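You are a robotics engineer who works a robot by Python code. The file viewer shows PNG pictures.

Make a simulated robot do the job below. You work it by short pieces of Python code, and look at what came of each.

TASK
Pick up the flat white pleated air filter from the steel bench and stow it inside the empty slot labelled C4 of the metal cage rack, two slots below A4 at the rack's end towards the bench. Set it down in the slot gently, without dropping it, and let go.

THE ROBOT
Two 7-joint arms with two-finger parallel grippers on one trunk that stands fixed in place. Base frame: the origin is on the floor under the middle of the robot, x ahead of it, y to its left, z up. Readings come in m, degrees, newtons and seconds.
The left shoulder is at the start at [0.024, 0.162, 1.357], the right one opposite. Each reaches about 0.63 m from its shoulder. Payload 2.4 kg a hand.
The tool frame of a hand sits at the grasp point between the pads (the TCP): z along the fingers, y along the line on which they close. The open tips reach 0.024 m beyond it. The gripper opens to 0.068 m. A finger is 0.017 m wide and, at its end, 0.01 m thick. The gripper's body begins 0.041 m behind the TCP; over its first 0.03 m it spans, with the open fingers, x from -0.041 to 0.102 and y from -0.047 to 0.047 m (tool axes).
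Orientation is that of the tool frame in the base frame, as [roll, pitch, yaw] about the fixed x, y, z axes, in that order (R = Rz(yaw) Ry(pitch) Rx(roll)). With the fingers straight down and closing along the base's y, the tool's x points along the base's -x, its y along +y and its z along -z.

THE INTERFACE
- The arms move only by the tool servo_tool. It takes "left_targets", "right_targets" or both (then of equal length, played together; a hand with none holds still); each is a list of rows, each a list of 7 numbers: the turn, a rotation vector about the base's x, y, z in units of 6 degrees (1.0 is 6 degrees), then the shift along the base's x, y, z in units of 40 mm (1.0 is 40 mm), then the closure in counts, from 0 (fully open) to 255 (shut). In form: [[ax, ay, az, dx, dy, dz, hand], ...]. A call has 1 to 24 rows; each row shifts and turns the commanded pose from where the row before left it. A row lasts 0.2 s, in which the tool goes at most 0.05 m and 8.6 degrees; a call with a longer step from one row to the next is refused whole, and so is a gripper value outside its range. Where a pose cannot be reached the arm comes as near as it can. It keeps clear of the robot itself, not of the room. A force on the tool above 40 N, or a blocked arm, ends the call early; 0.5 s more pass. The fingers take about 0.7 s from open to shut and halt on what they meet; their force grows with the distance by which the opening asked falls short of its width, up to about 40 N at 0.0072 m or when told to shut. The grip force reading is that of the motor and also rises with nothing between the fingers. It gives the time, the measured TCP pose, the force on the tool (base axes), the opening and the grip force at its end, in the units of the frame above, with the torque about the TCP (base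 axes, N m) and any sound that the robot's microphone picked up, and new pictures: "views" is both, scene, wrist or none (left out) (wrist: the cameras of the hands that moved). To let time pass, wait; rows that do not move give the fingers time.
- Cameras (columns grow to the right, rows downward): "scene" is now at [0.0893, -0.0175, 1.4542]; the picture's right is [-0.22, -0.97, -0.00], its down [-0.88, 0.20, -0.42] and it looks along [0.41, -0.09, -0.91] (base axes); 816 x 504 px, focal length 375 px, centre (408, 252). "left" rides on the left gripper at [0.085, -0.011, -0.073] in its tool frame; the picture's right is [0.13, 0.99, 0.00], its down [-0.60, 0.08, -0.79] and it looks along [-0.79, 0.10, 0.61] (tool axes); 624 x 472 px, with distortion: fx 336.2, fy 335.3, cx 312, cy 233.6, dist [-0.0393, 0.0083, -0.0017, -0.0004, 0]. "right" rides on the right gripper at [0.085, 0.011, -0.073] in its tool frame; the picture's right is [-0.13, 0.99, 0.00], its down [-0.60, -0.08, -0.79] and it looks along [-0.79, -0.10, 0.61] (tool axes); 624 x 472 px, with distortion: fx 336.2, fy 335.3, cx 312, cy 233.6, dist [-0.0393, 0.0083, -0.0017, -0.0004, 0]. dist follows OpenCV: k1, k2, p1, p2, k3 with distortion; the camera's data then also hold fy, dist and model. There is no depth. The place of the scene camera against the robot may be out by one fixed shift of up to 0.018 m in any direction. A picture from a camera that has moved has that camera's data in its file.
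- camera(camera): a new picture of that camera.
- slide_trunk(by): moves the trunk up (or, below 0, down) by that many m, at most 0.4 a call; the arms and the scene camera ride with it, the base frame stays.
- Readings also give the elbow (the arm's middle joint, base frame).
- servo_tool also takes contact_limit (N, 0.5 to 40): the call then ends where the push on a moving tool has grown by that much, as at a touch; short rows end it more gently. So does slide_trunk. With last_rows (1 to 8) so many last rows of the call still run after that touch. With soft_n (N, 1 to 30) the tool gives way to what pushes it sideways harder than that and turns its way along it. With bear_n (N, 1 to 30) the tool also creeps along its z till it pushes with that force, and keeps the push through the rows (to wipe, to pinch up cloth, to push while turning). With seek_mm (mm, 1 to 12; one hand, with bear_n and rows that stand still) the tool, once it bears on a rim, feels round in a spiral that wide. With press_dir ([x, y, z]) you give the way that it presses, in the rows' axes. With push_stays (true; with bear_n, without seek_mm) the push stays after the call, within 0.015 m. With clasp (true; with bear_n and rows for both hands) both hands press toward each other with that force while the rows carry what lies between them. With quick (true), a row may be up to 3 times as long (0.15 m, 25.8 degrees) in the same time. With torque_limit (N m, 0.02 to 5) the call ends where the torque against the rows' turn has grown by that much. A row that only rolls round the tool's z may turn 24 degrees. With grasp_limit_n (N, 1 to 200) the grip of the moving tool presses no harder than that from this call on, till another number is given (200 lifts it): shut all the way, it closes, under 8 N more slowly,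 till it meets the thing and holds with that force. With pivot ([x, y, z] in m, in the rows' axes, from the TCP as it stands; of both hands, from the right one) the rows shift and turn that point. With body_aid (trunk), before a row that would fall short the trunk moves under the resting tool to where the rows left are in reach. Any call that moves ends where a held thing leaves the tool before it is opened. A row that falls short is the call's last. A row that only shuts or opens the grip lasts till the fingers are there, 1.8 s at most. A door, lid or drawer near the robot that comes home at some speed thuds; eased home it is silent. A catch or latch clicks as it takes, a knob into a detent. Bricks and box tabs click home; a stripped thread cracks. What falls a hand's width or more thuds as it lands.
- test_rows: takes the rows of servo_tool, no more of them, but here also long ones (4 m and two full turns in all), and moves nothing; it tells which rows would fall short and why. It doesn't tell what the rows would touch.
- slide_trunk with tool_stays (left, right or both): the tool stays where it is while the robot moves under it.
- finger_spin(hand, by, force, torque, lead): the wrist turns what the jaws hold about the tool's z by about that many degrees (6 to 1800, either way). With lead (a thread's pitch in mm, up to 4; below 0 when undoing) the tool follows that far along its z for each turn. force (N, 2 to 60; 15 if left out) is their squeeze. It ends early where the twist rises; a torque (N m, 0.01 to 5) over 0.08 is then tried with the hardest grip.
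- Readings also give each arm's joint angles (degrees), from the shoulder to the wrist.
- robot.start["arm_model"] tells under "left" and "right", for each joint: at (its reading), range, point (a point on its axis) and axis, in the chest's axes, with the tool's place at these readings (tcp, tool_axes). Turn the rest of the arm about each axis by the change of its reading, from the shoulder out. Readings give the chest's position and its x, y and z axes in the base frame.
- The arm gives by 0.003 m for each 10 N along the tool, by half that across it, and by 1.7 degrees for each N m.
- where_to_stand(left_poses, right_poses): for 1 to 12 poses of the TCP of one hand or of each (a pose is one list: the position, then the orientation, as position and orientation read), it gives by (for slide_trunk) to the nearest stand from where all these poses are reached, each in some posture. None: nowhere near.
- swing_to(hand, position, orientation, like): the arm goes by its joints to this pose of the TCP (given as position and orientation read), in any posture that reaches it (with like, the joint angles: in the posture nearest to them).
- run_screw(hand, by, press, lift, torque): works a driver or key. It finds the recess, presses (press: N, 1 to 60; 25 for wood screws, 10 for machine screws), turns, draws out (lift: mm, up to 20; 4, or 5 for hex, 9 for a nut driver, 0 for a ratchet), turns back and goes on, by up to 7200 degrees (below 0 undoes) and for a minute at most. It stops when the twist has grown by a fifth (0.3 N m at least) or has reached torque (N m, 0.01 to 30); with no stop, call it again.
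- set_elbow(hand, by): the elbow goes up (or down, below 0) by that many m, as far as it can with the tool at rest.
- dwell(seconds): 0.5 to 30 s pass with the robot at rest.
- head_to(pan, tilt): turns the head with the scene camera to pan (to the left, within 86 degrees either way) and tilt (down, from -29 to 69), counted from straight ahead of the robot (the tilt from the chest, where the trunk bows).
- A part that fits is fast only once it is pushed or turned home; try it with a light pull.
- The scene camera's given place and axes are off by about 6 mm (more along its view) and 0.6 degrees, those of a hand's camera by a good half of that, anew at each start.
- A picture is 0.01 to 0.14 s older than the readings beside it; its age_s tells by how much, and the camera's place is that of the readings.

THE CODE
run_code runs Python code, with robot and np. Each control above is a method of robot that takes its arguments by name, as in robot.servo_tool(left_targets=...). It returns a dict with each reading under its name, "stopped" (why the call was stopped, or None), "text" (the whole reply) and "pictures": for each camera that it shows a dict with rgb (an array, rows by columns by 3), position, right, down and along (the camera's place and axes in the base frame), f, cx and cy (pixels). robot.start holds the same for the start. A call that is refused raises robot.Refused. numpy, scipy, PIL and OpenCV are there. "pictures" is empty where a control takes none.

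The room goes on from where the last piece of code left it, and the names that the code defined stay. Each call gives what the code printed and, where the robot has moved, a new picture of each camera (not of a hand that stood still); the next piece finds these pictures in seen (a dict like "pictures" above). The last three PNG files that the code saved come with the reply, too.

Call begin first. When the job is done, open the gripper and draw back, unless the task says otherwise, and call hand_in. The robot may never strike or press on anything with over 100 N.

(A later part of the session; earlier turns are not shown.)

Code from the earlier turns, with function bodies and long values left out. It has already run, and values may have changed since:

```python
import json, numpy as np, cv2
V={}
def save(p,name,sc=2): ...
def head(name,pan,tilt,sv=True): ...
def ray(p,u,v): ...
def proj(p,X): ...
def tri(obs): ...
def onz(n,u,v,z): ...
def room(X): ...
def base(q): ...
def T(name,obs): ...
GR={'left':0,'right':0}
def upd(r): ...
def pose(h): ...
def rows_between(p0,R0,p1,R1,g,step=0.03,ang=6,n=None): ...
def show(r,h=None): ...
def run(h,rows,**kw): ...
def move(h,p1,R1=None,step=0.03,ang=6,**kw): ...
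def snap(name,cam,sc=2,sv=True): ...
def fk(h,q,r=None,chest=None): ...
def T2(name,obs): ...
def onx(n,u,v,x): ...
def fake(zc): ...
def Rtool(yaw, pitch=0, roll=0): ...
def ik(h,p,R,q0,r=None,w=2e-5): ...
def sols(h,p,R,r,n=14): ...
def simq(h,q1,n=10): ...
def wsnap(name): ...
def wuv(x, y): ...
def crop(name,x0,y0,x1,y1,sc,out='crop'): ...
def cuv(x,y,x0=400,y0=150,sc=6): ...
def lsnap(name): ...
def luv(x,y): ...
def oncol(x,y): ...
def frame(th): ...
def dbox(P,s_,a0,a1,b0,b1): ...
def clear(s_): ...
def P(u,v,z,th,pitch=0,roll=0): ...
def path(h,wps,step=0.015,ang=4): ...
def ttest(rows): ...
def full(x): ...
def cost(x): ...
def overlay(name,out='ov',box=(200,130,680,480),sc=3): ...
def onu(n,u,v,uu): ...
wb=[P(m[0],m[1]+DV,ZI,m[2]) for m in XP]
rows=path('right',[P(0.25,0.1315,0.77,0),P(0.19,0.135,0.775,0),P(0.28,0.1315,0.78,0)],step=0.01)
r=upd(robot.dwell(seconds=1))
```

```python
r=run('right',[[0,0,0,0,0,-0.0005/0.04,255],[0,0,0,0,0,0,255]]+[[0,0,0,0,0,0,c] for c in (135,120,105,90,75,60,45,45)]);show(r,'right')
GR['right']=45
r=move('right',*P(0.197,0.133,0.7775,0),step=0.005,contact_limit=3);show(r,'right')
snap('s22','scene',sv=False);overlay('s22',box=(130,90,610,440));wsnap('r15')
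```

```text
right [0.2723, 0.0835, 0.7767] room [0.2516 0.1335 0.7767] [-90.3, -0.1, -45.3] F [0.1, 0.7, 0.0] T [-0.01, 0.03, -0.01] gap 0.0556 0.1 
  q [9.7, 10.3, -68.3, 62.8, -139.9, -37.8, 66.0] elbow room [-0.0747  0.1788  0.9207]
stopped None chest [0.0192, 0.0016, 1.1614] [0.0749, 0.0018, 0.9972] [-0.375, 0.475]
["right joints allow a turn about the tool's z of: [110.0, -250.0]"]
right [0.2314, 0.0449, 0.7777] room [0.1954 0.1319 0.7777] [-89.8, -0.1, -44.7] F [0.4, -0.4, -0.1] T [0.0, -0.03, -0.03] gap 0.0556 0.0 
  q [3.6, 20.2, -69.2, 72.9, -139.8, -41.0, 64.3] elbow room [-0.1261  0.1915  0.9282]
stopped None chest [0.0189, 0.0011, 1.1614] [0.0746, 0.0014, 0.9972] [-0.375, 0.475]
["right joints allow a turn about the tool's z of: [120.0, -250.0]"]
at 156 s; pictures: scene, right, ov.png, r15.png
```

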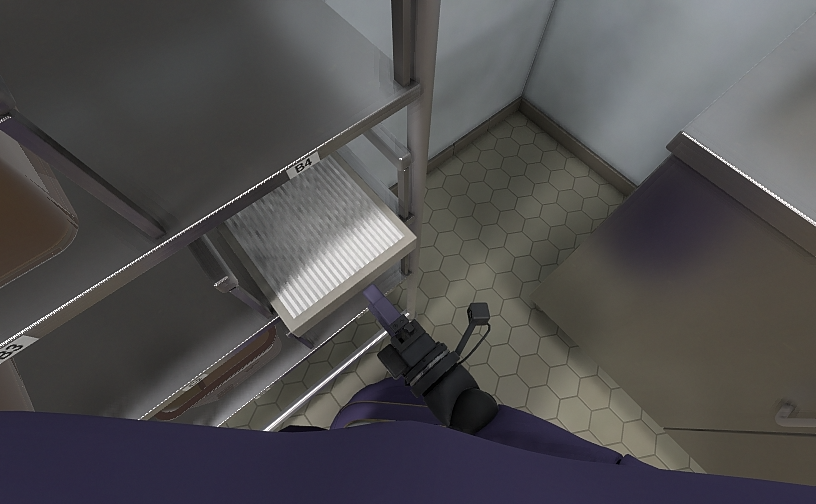

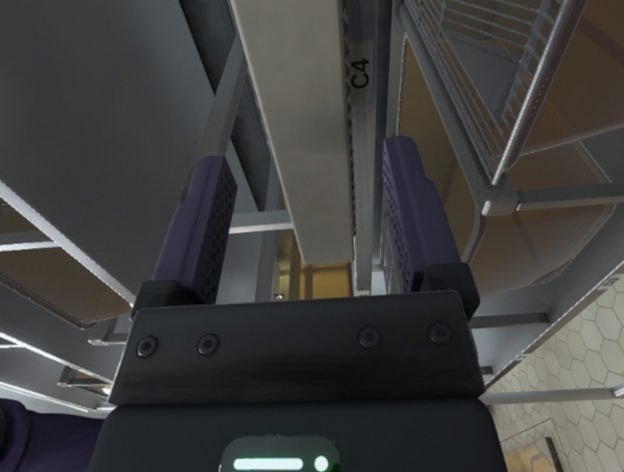

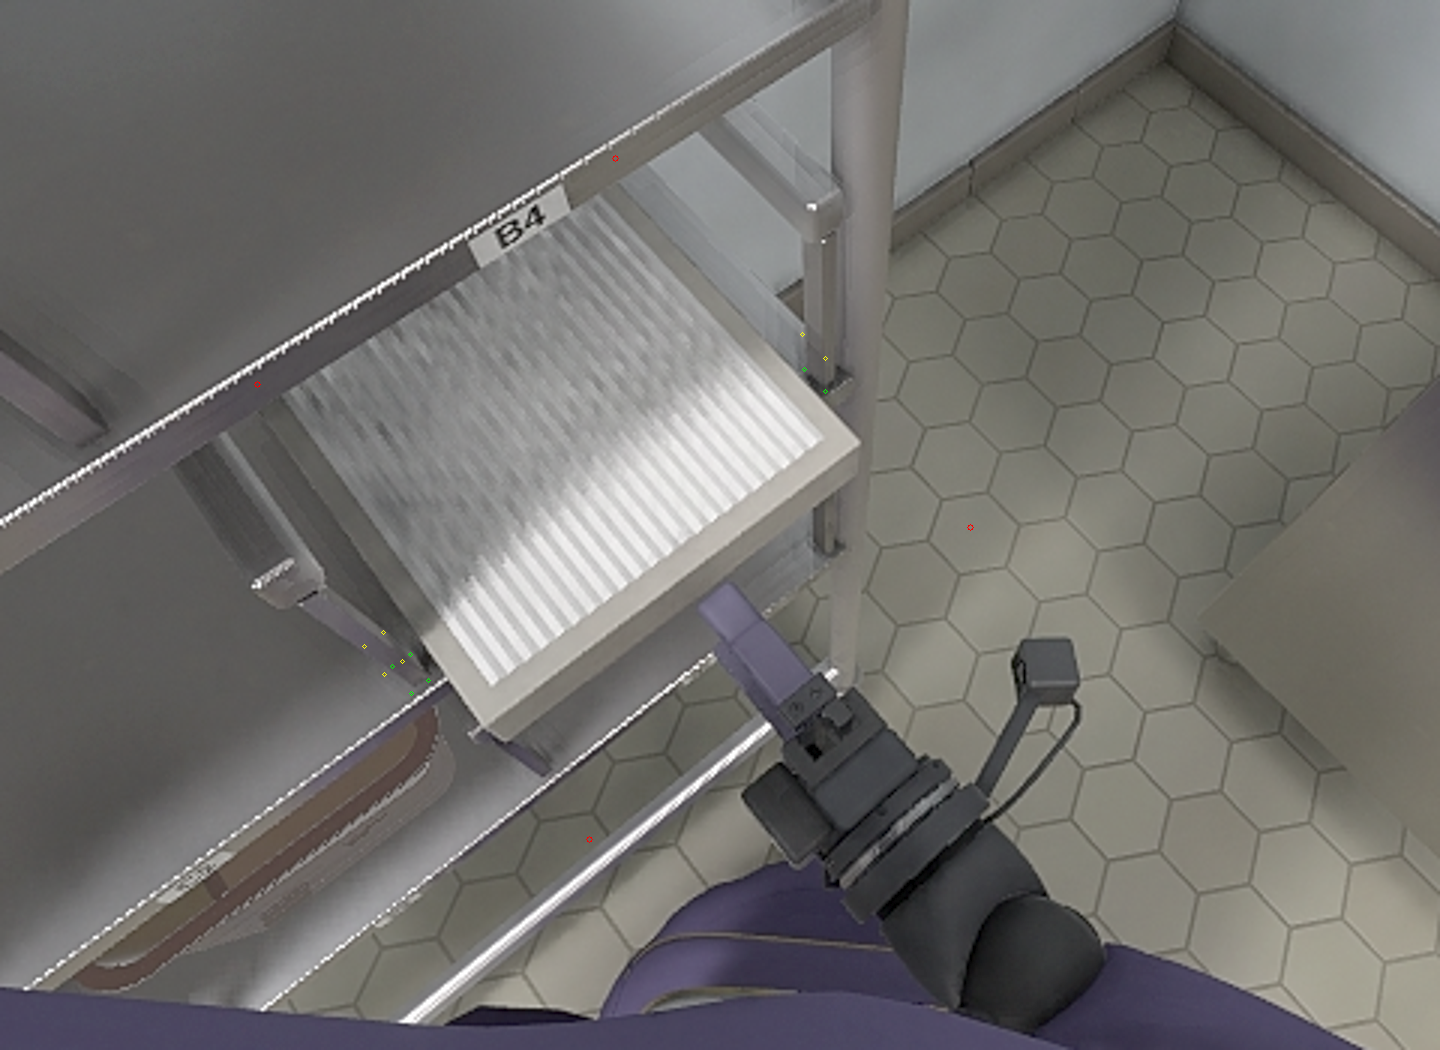

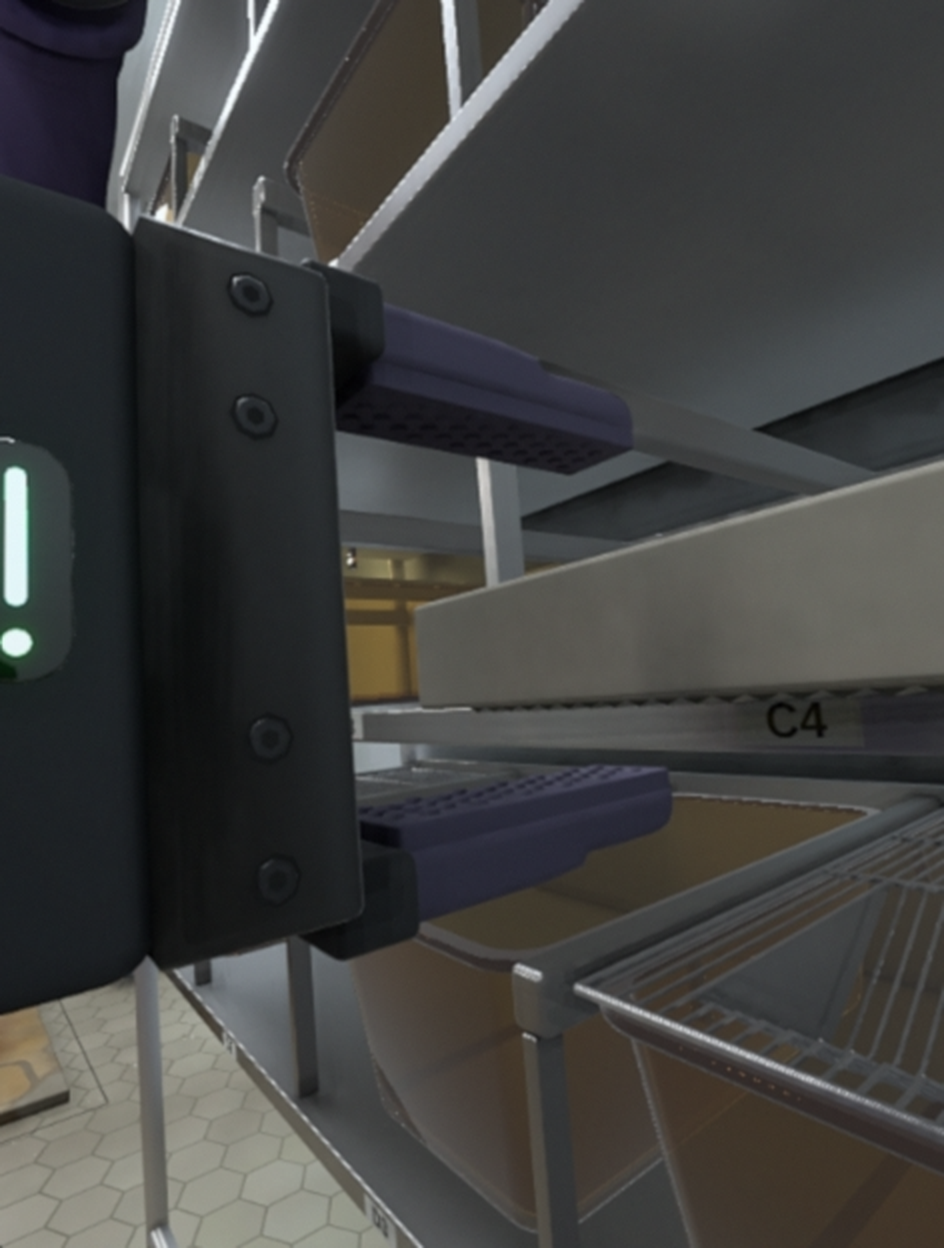

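```python
GR['right']=250
r=run('right',[[0,0,0,0,0,0,250]]*7);show(r,'right')
rows=path('right',[P(0.205,0.1325,0.781,0),P(0.30,0.1325,0.781,0)],step=0.005)
if ttest(rows):
    r=run('right',path('right',[P(0.205,0.1325,0.781,0),P(0.255,0.1325,0.781,0)],step=0.003),contact_limit=5);show(r,'right')
    snap('s23','scene',sv=False);overlay('s23',box=(130,90,610,440));wsnap('r16')
```

```text
right [0.2313, 0.0446, 0.7774] room [0.1951 0.132  0.7774] [-89.7, -0.1, -44.8] F [-0.3, 0.1, 1.4] T [-0.01, 0.01, -0.02] gap 0.0016 0.1 
  q [3.7, 20.2, -69.4, 73.0, -139.6, -41.2, 64.2] elbow room [-0.1261  0.1915  0.9282]
stopped None chest [0.0189, 0.0013, 1.1614] [0.0746, 0.0015, 0.9972] [-0.375, 0.475]
["right joints allow a turn about the tool's z of: [120.0, -250.0]"]
22 1 every row is in reach
right [0.2757, 0.0875, 0.7801] room [0.2568 0.1331 0.7801] [-90.1, 0.2, -44.7] F [-0.5, -0.3, 0.3] T [-0.03, 0.05, 0.01] gap 0.0016 0.1 
  q [11.1, 10.3, -69.7, 63.3, -137.8, -37.3, 65.4] elbow room [-0.0738  0.1827  0.9215]
stopped None chest [0.0193, 0.0017, 1.1614] [0.075, 0.0019, 0.9972] [-0.375, 0.475]
["right joints allow a turn about the tool's z of: [120.0, -250.0]"]
at 165 s; pictures: scene, right, ov.png, r16.png
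```

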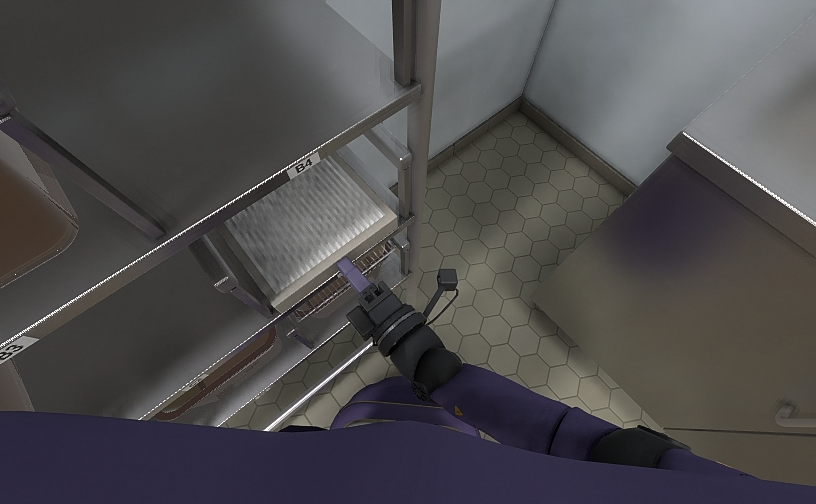

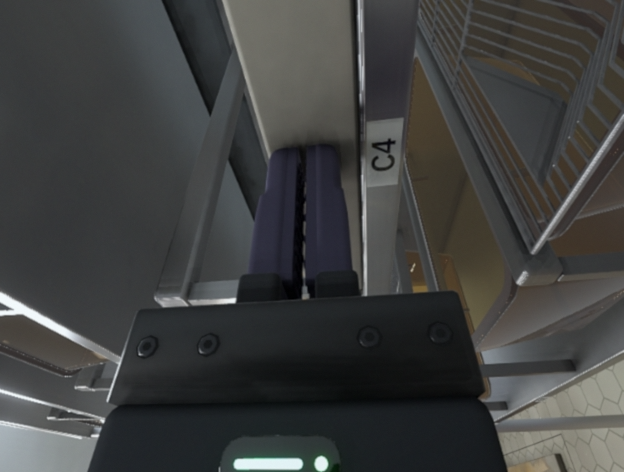

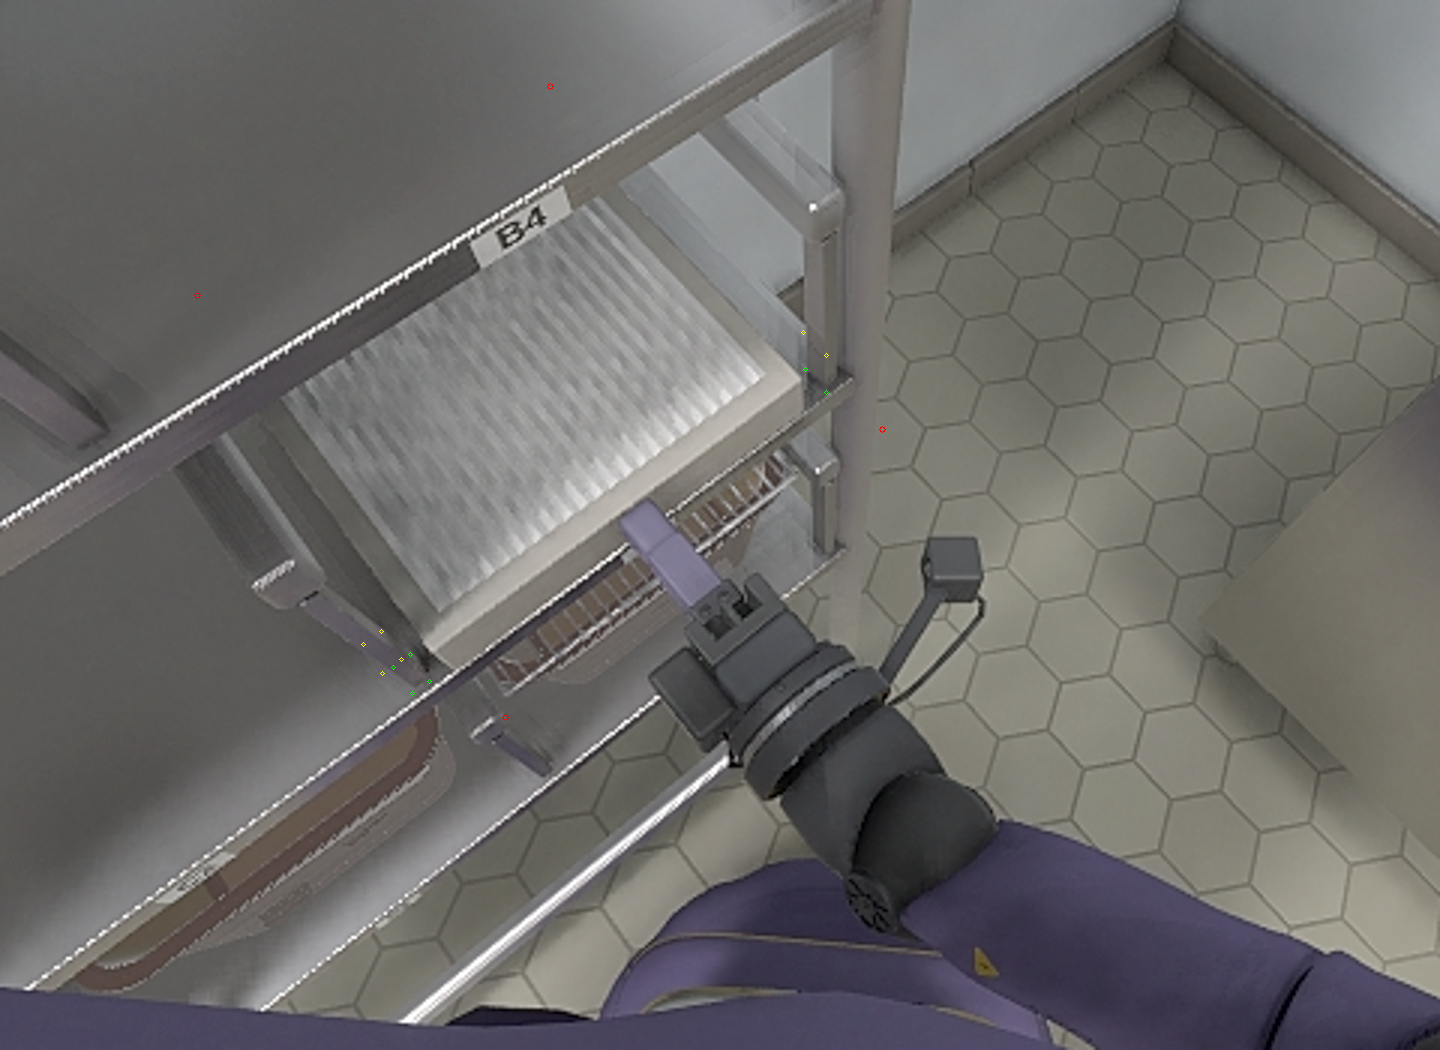

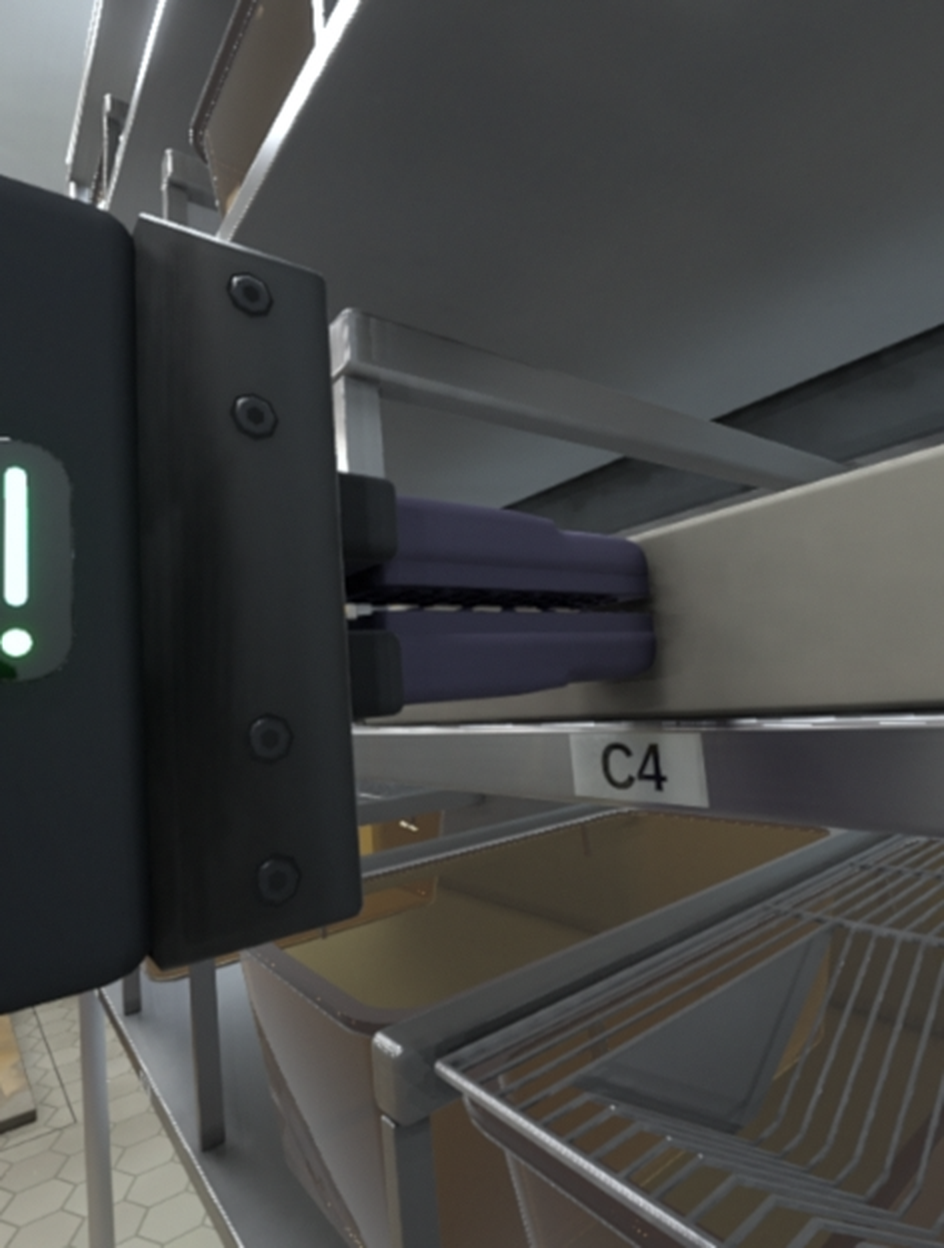

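```python
r=run('right',path('right',[P(0.297,0.1325,0.7825,0)],step=0.003),contact_limit=5);show(r,'right')
wsnap('r17')
rows=path('right',[P(0.22,0.14,0.79,2),P(0.13,0.20,0.83,12)],step=0.01)
if ttest(rows):
    r=run('right',rows,contact_limit=5);show(r,'right')
    GR['right']=0
    r=run('right',[[0,0,0,0,0,0,0]]*4);show(r,'right')
    snap('s24','scene');wsnap('r18')
```

```text
right [0.3039, 0.1169, 0.7838] room [0.2976 0.1322 0.7838] [-89.7, -0.2, -45.2] F [-0.3, -1.0, 0.8] T [-0.01, -0.01, 0.02] gap 0.0016 0.1 
  q [16.8, 1.7, -70.6, 51.9, -137.3, -38.2, 67.5] elbow room [-0.0344  0.1712  0.9292]
stopped None chest [0.0194, 0.0018, 1.1614] [0.075, 0.002, 0.9972] [-0.375, 0.475]
["right joints allow a turn about the tool's z of: [110.0, -40.0]"]
20 1 every row is in reach
right [0.2326, -0.0499, 0.8306] room [0.1292 0.1998 0.8306] [-90.2, 0.3, -33.1] F [-0.9, 0.1, 0.4] T [0.01, -0.02, -0.01] gap 0.0016 0.0 
  q [12.5, 49.7, -77.3, 96.3, -142.1, -39.9, 78.9] elbow room [-0.1807  0.2808  0.9892]
stopped None chest [0.0192, 0.0008, 1.1627] [0.0749, 0.0006, 0.9972] [-0.375, 0.475]
["right joints allow a turn about the tool's z of: [110.0, -260.0]"]
right [0.2329, -0.0496, 0.8306] room [0.1296 0.1998 0.8306] [-89.9, -0.1, -33.2] F [-0.2, 0.1, 0.7] T [0.0, 0.01, 0.04] gap 0.0682 0.1 
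  q [12.5, 49.6, -77.3, 96.1, -142.3, -40.1, 78.6] elbow room [-0.1807  0.2808  0.9892]
stopped None chest [0.0192, 0.0009, 1.1627] [0.0749, 0.0007, 0.9972] [-0.375, 0.475]
["right joints allow a turn about the tool's z of: [110.0, -260.0]"]
at 178 s; pictures: scene, right, r17.png, s24.png, r18.png
```

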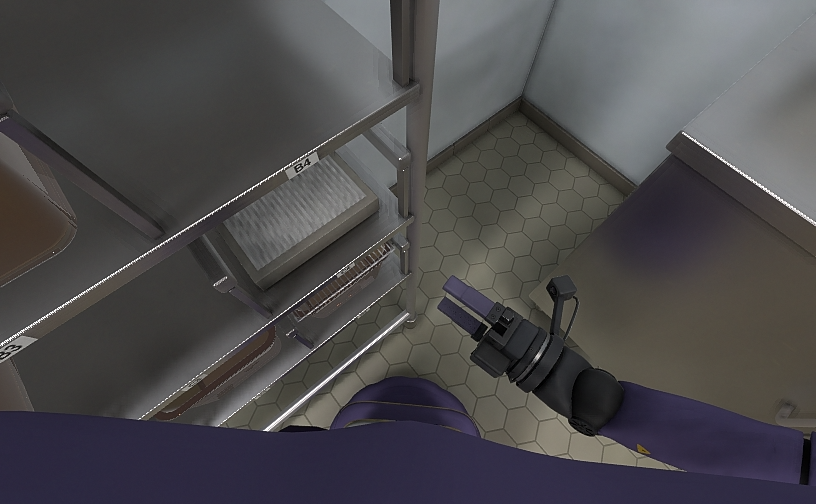

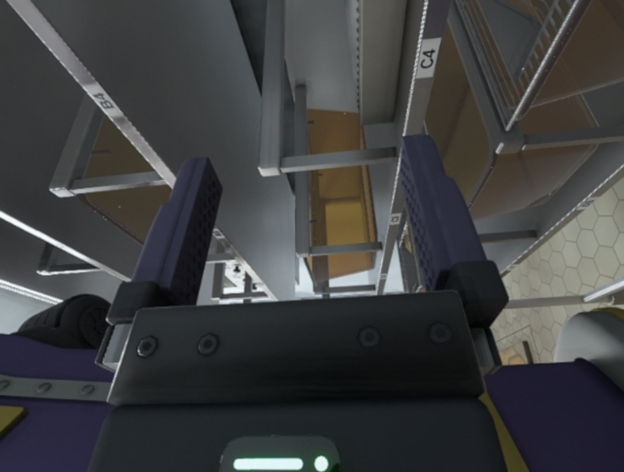

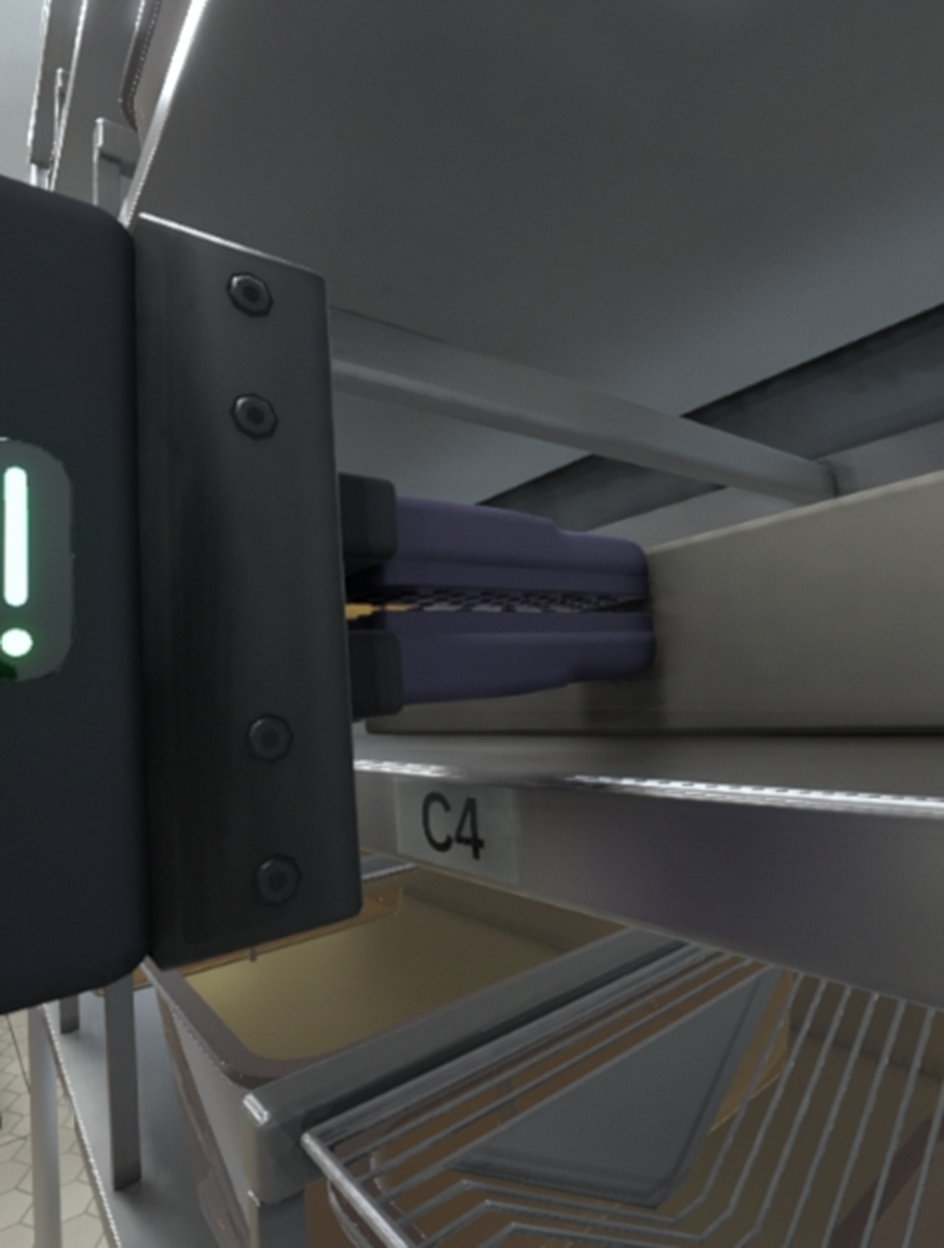

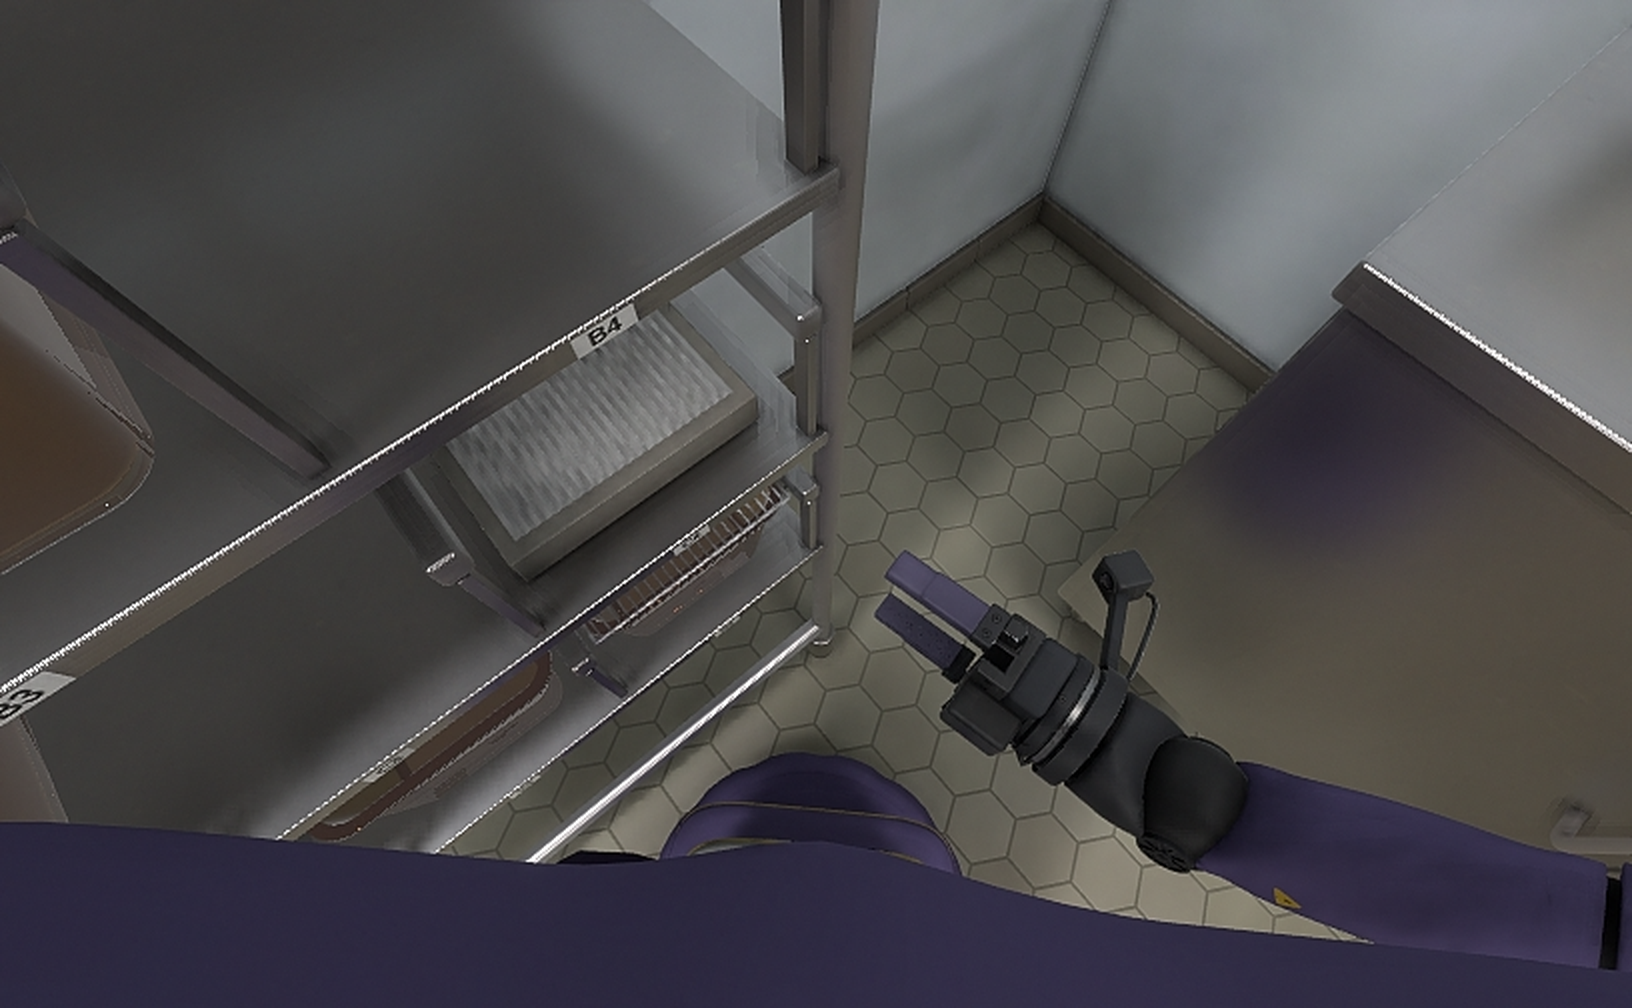

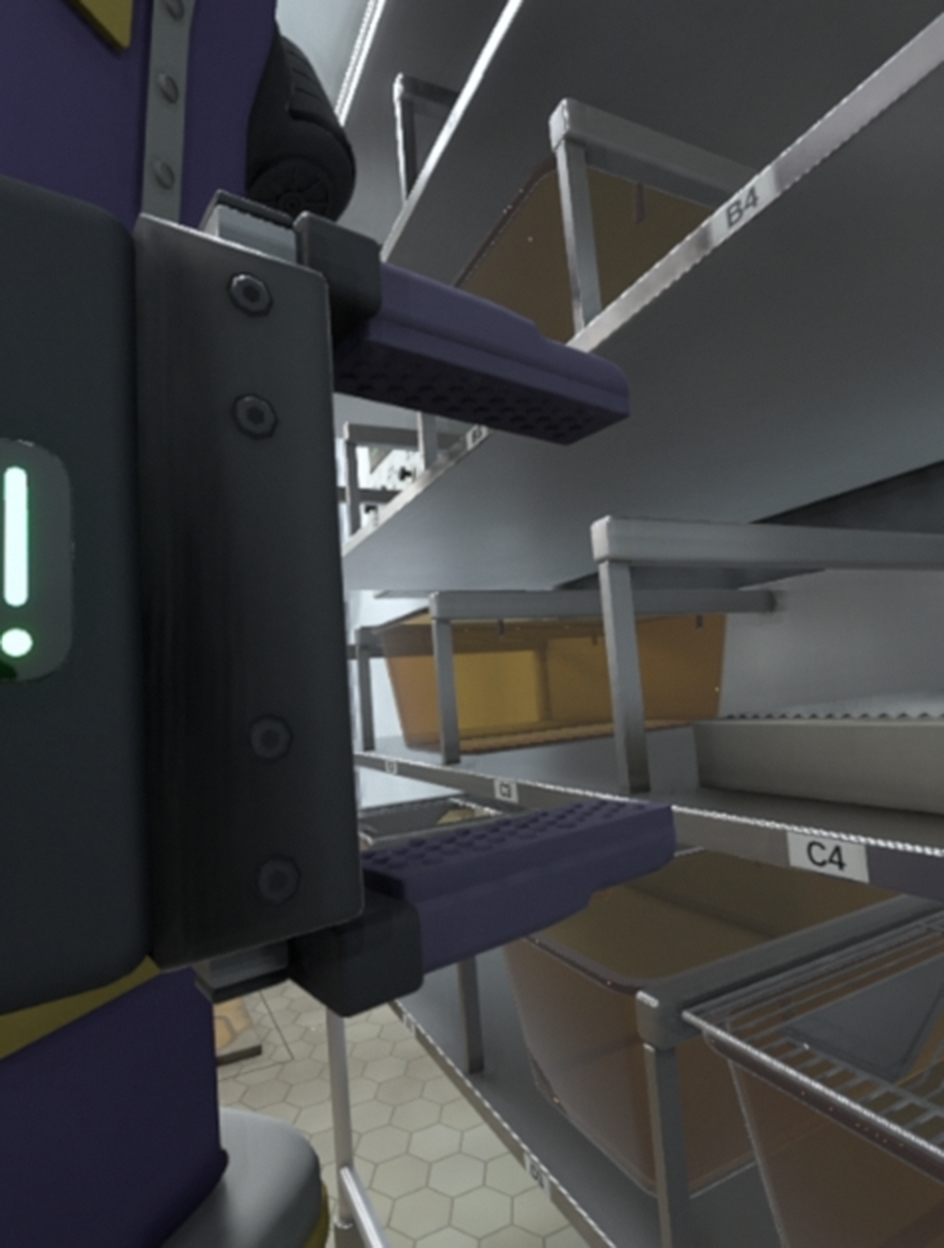

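```python
r=upd(robot.dwell(seconds=6))
b=snap('s25','scene',sv=False)['rgb'].astype(int);a=V['s24']['rgb'].astype(int)
print('diff',np.abs(a-b)[150:300,210:400].mean())
for nm,uv in dict(tailL=(513,561),tailR=(757,394),left=(425,458),right=(671,306)).items(): print(nm,room(onz('s25',uv[0]/2,uv[1]/2,0.793)))
r=upd(head('s26',-45,43))
r=upd(head('s27',25,60));show(r)
```

```text
diff 1.0021286549707602
tailL [0.3336 0.0236 0.793 ]
tailR [0.3318 0.2256 0.793 ]
left [0.4393 0.0159 0.793 ]
right [0.4366 0.2238 0.793 ]
s26 {'position': array([ 0.1068, -0.0701,  1.2915]), 'right': array([-0.7068, -0.7074,  0.0009]), 'down': array([-0.4834,  0.482 , -0.7308]), 'along': array([ 0.5165, -0.5169, -0.6826]), 'f': 374.6, 'cx': 408.0, 'cy': 252.0, 'age_s': 0.025}
s27 {'position': array([0.1073, 0.0341, 1.2649]), 'right': array([ 0.4208, -0.9072,  0.0004]), 'down': array([-0.7852, -0.3644, -0.5007]), 'along': array([ 0.4543,  0.2104, -0.8656]), 'f': 374.6, 'cx': 408.0, 'cy': 252.0, 'age_s': 0.028}
left [-0.0629, 0.262, 0.7695] room [ 0.1408 -0.2297  0.7695] [180.0, 54.9, 134.9] F [0.1, 0.0, -0.4] T [-0.02, 0.01, 0.03] gap 0.0678 0.1 
  q [-65.4, 48.3, -22.0, 70.5, 10.2, 61.8, -6.4] elbow room [ 0.1592 -0.3144  1.0783]
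right [0.2329, -0.0496, 0.8306] room [0.1296 0.1998 0.8306] [-90.0, -0.1, -33.2] F [1.0, -0.5, 0.0] T [0.01, 0.01, 0.01] gap 0.0682 0.0 
  q [12.5, 49.6, -77.3, 96.1, -142.3, -40.1, 78.6] elbow room [-0.1807  0.2808  0.9892]
stopped None chest [0.0192, 0.0009, 1.1627] [0.0749, 0.0007, 0.9972] [-0.375, 0.475]
at 188 s; pictures: scene, s26.png, s27.png
```

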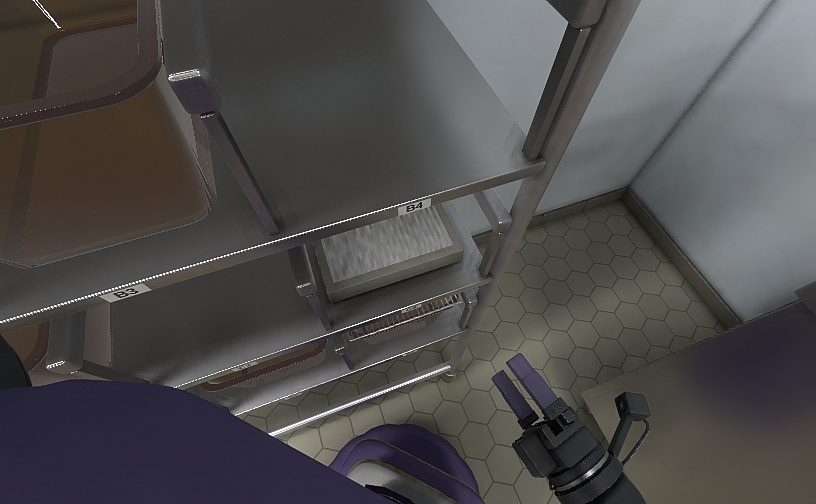

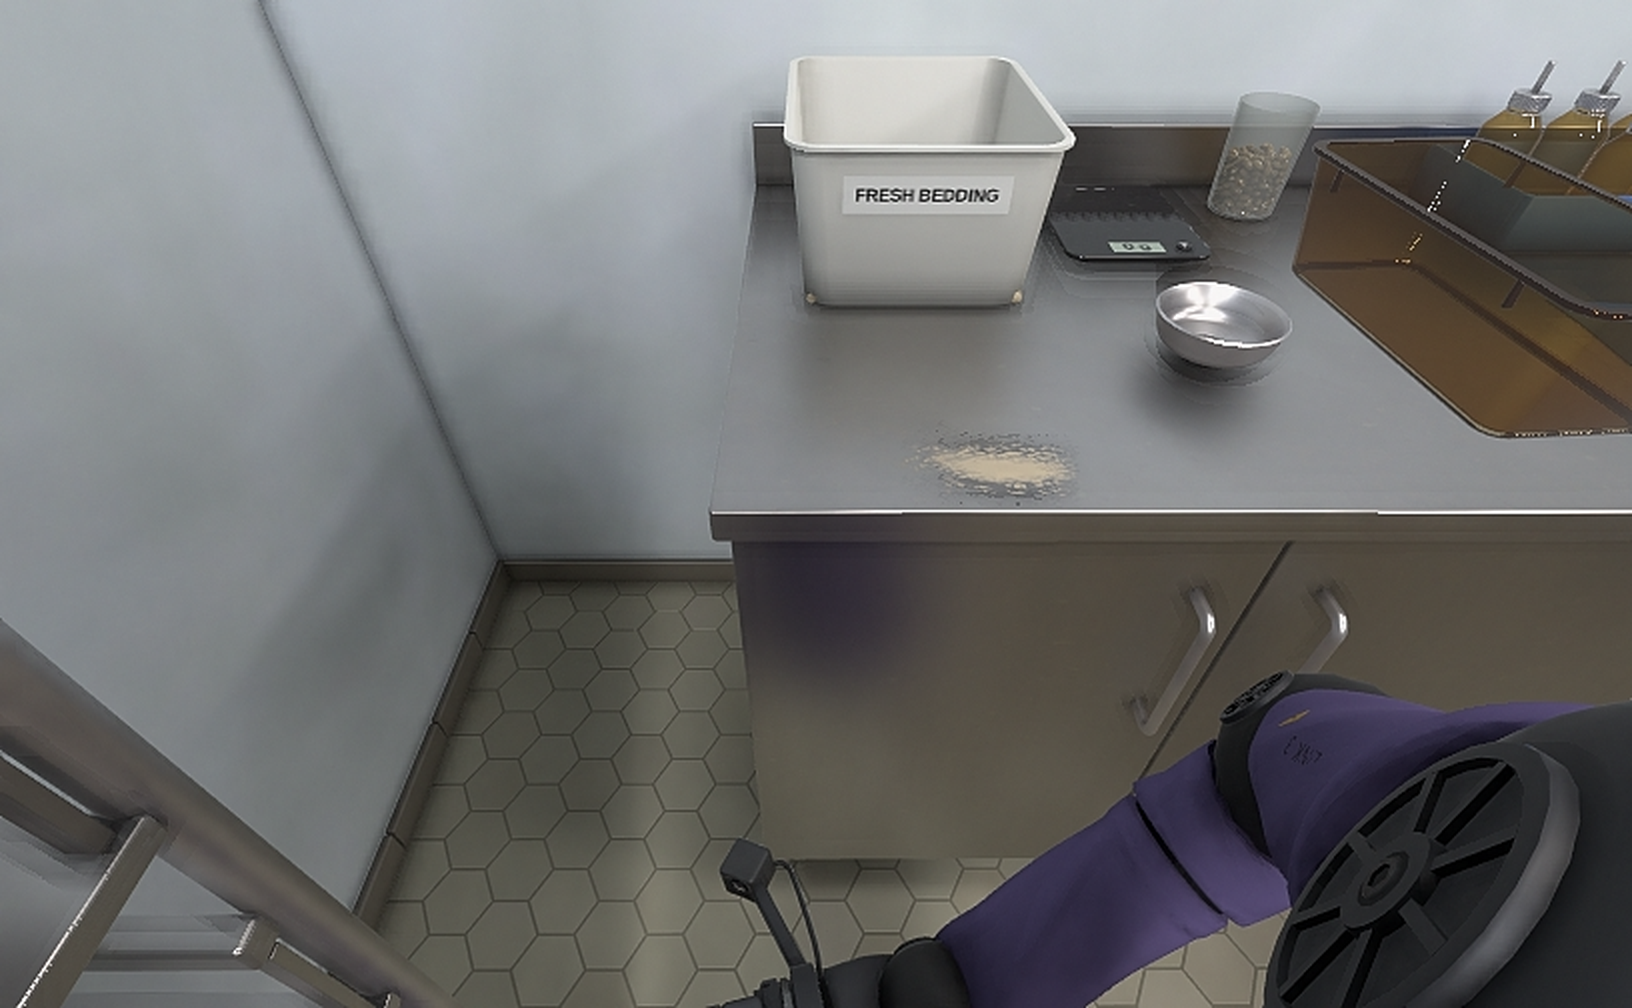

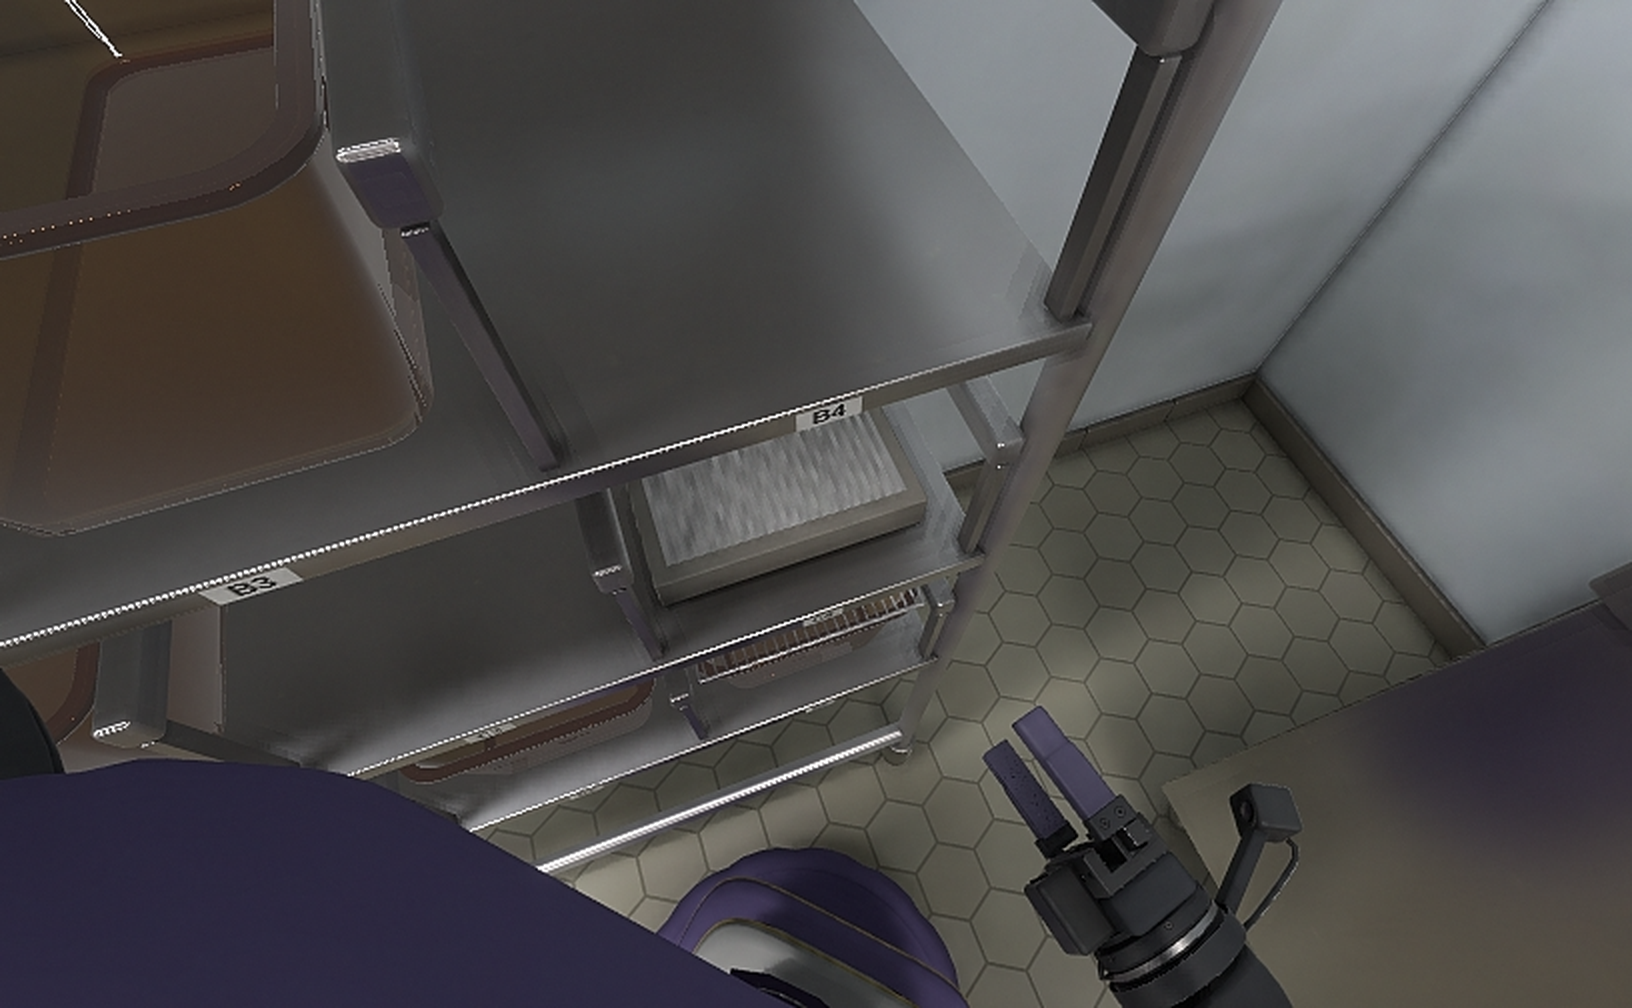

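Request:
hand_in()

```text
Handed in.
```

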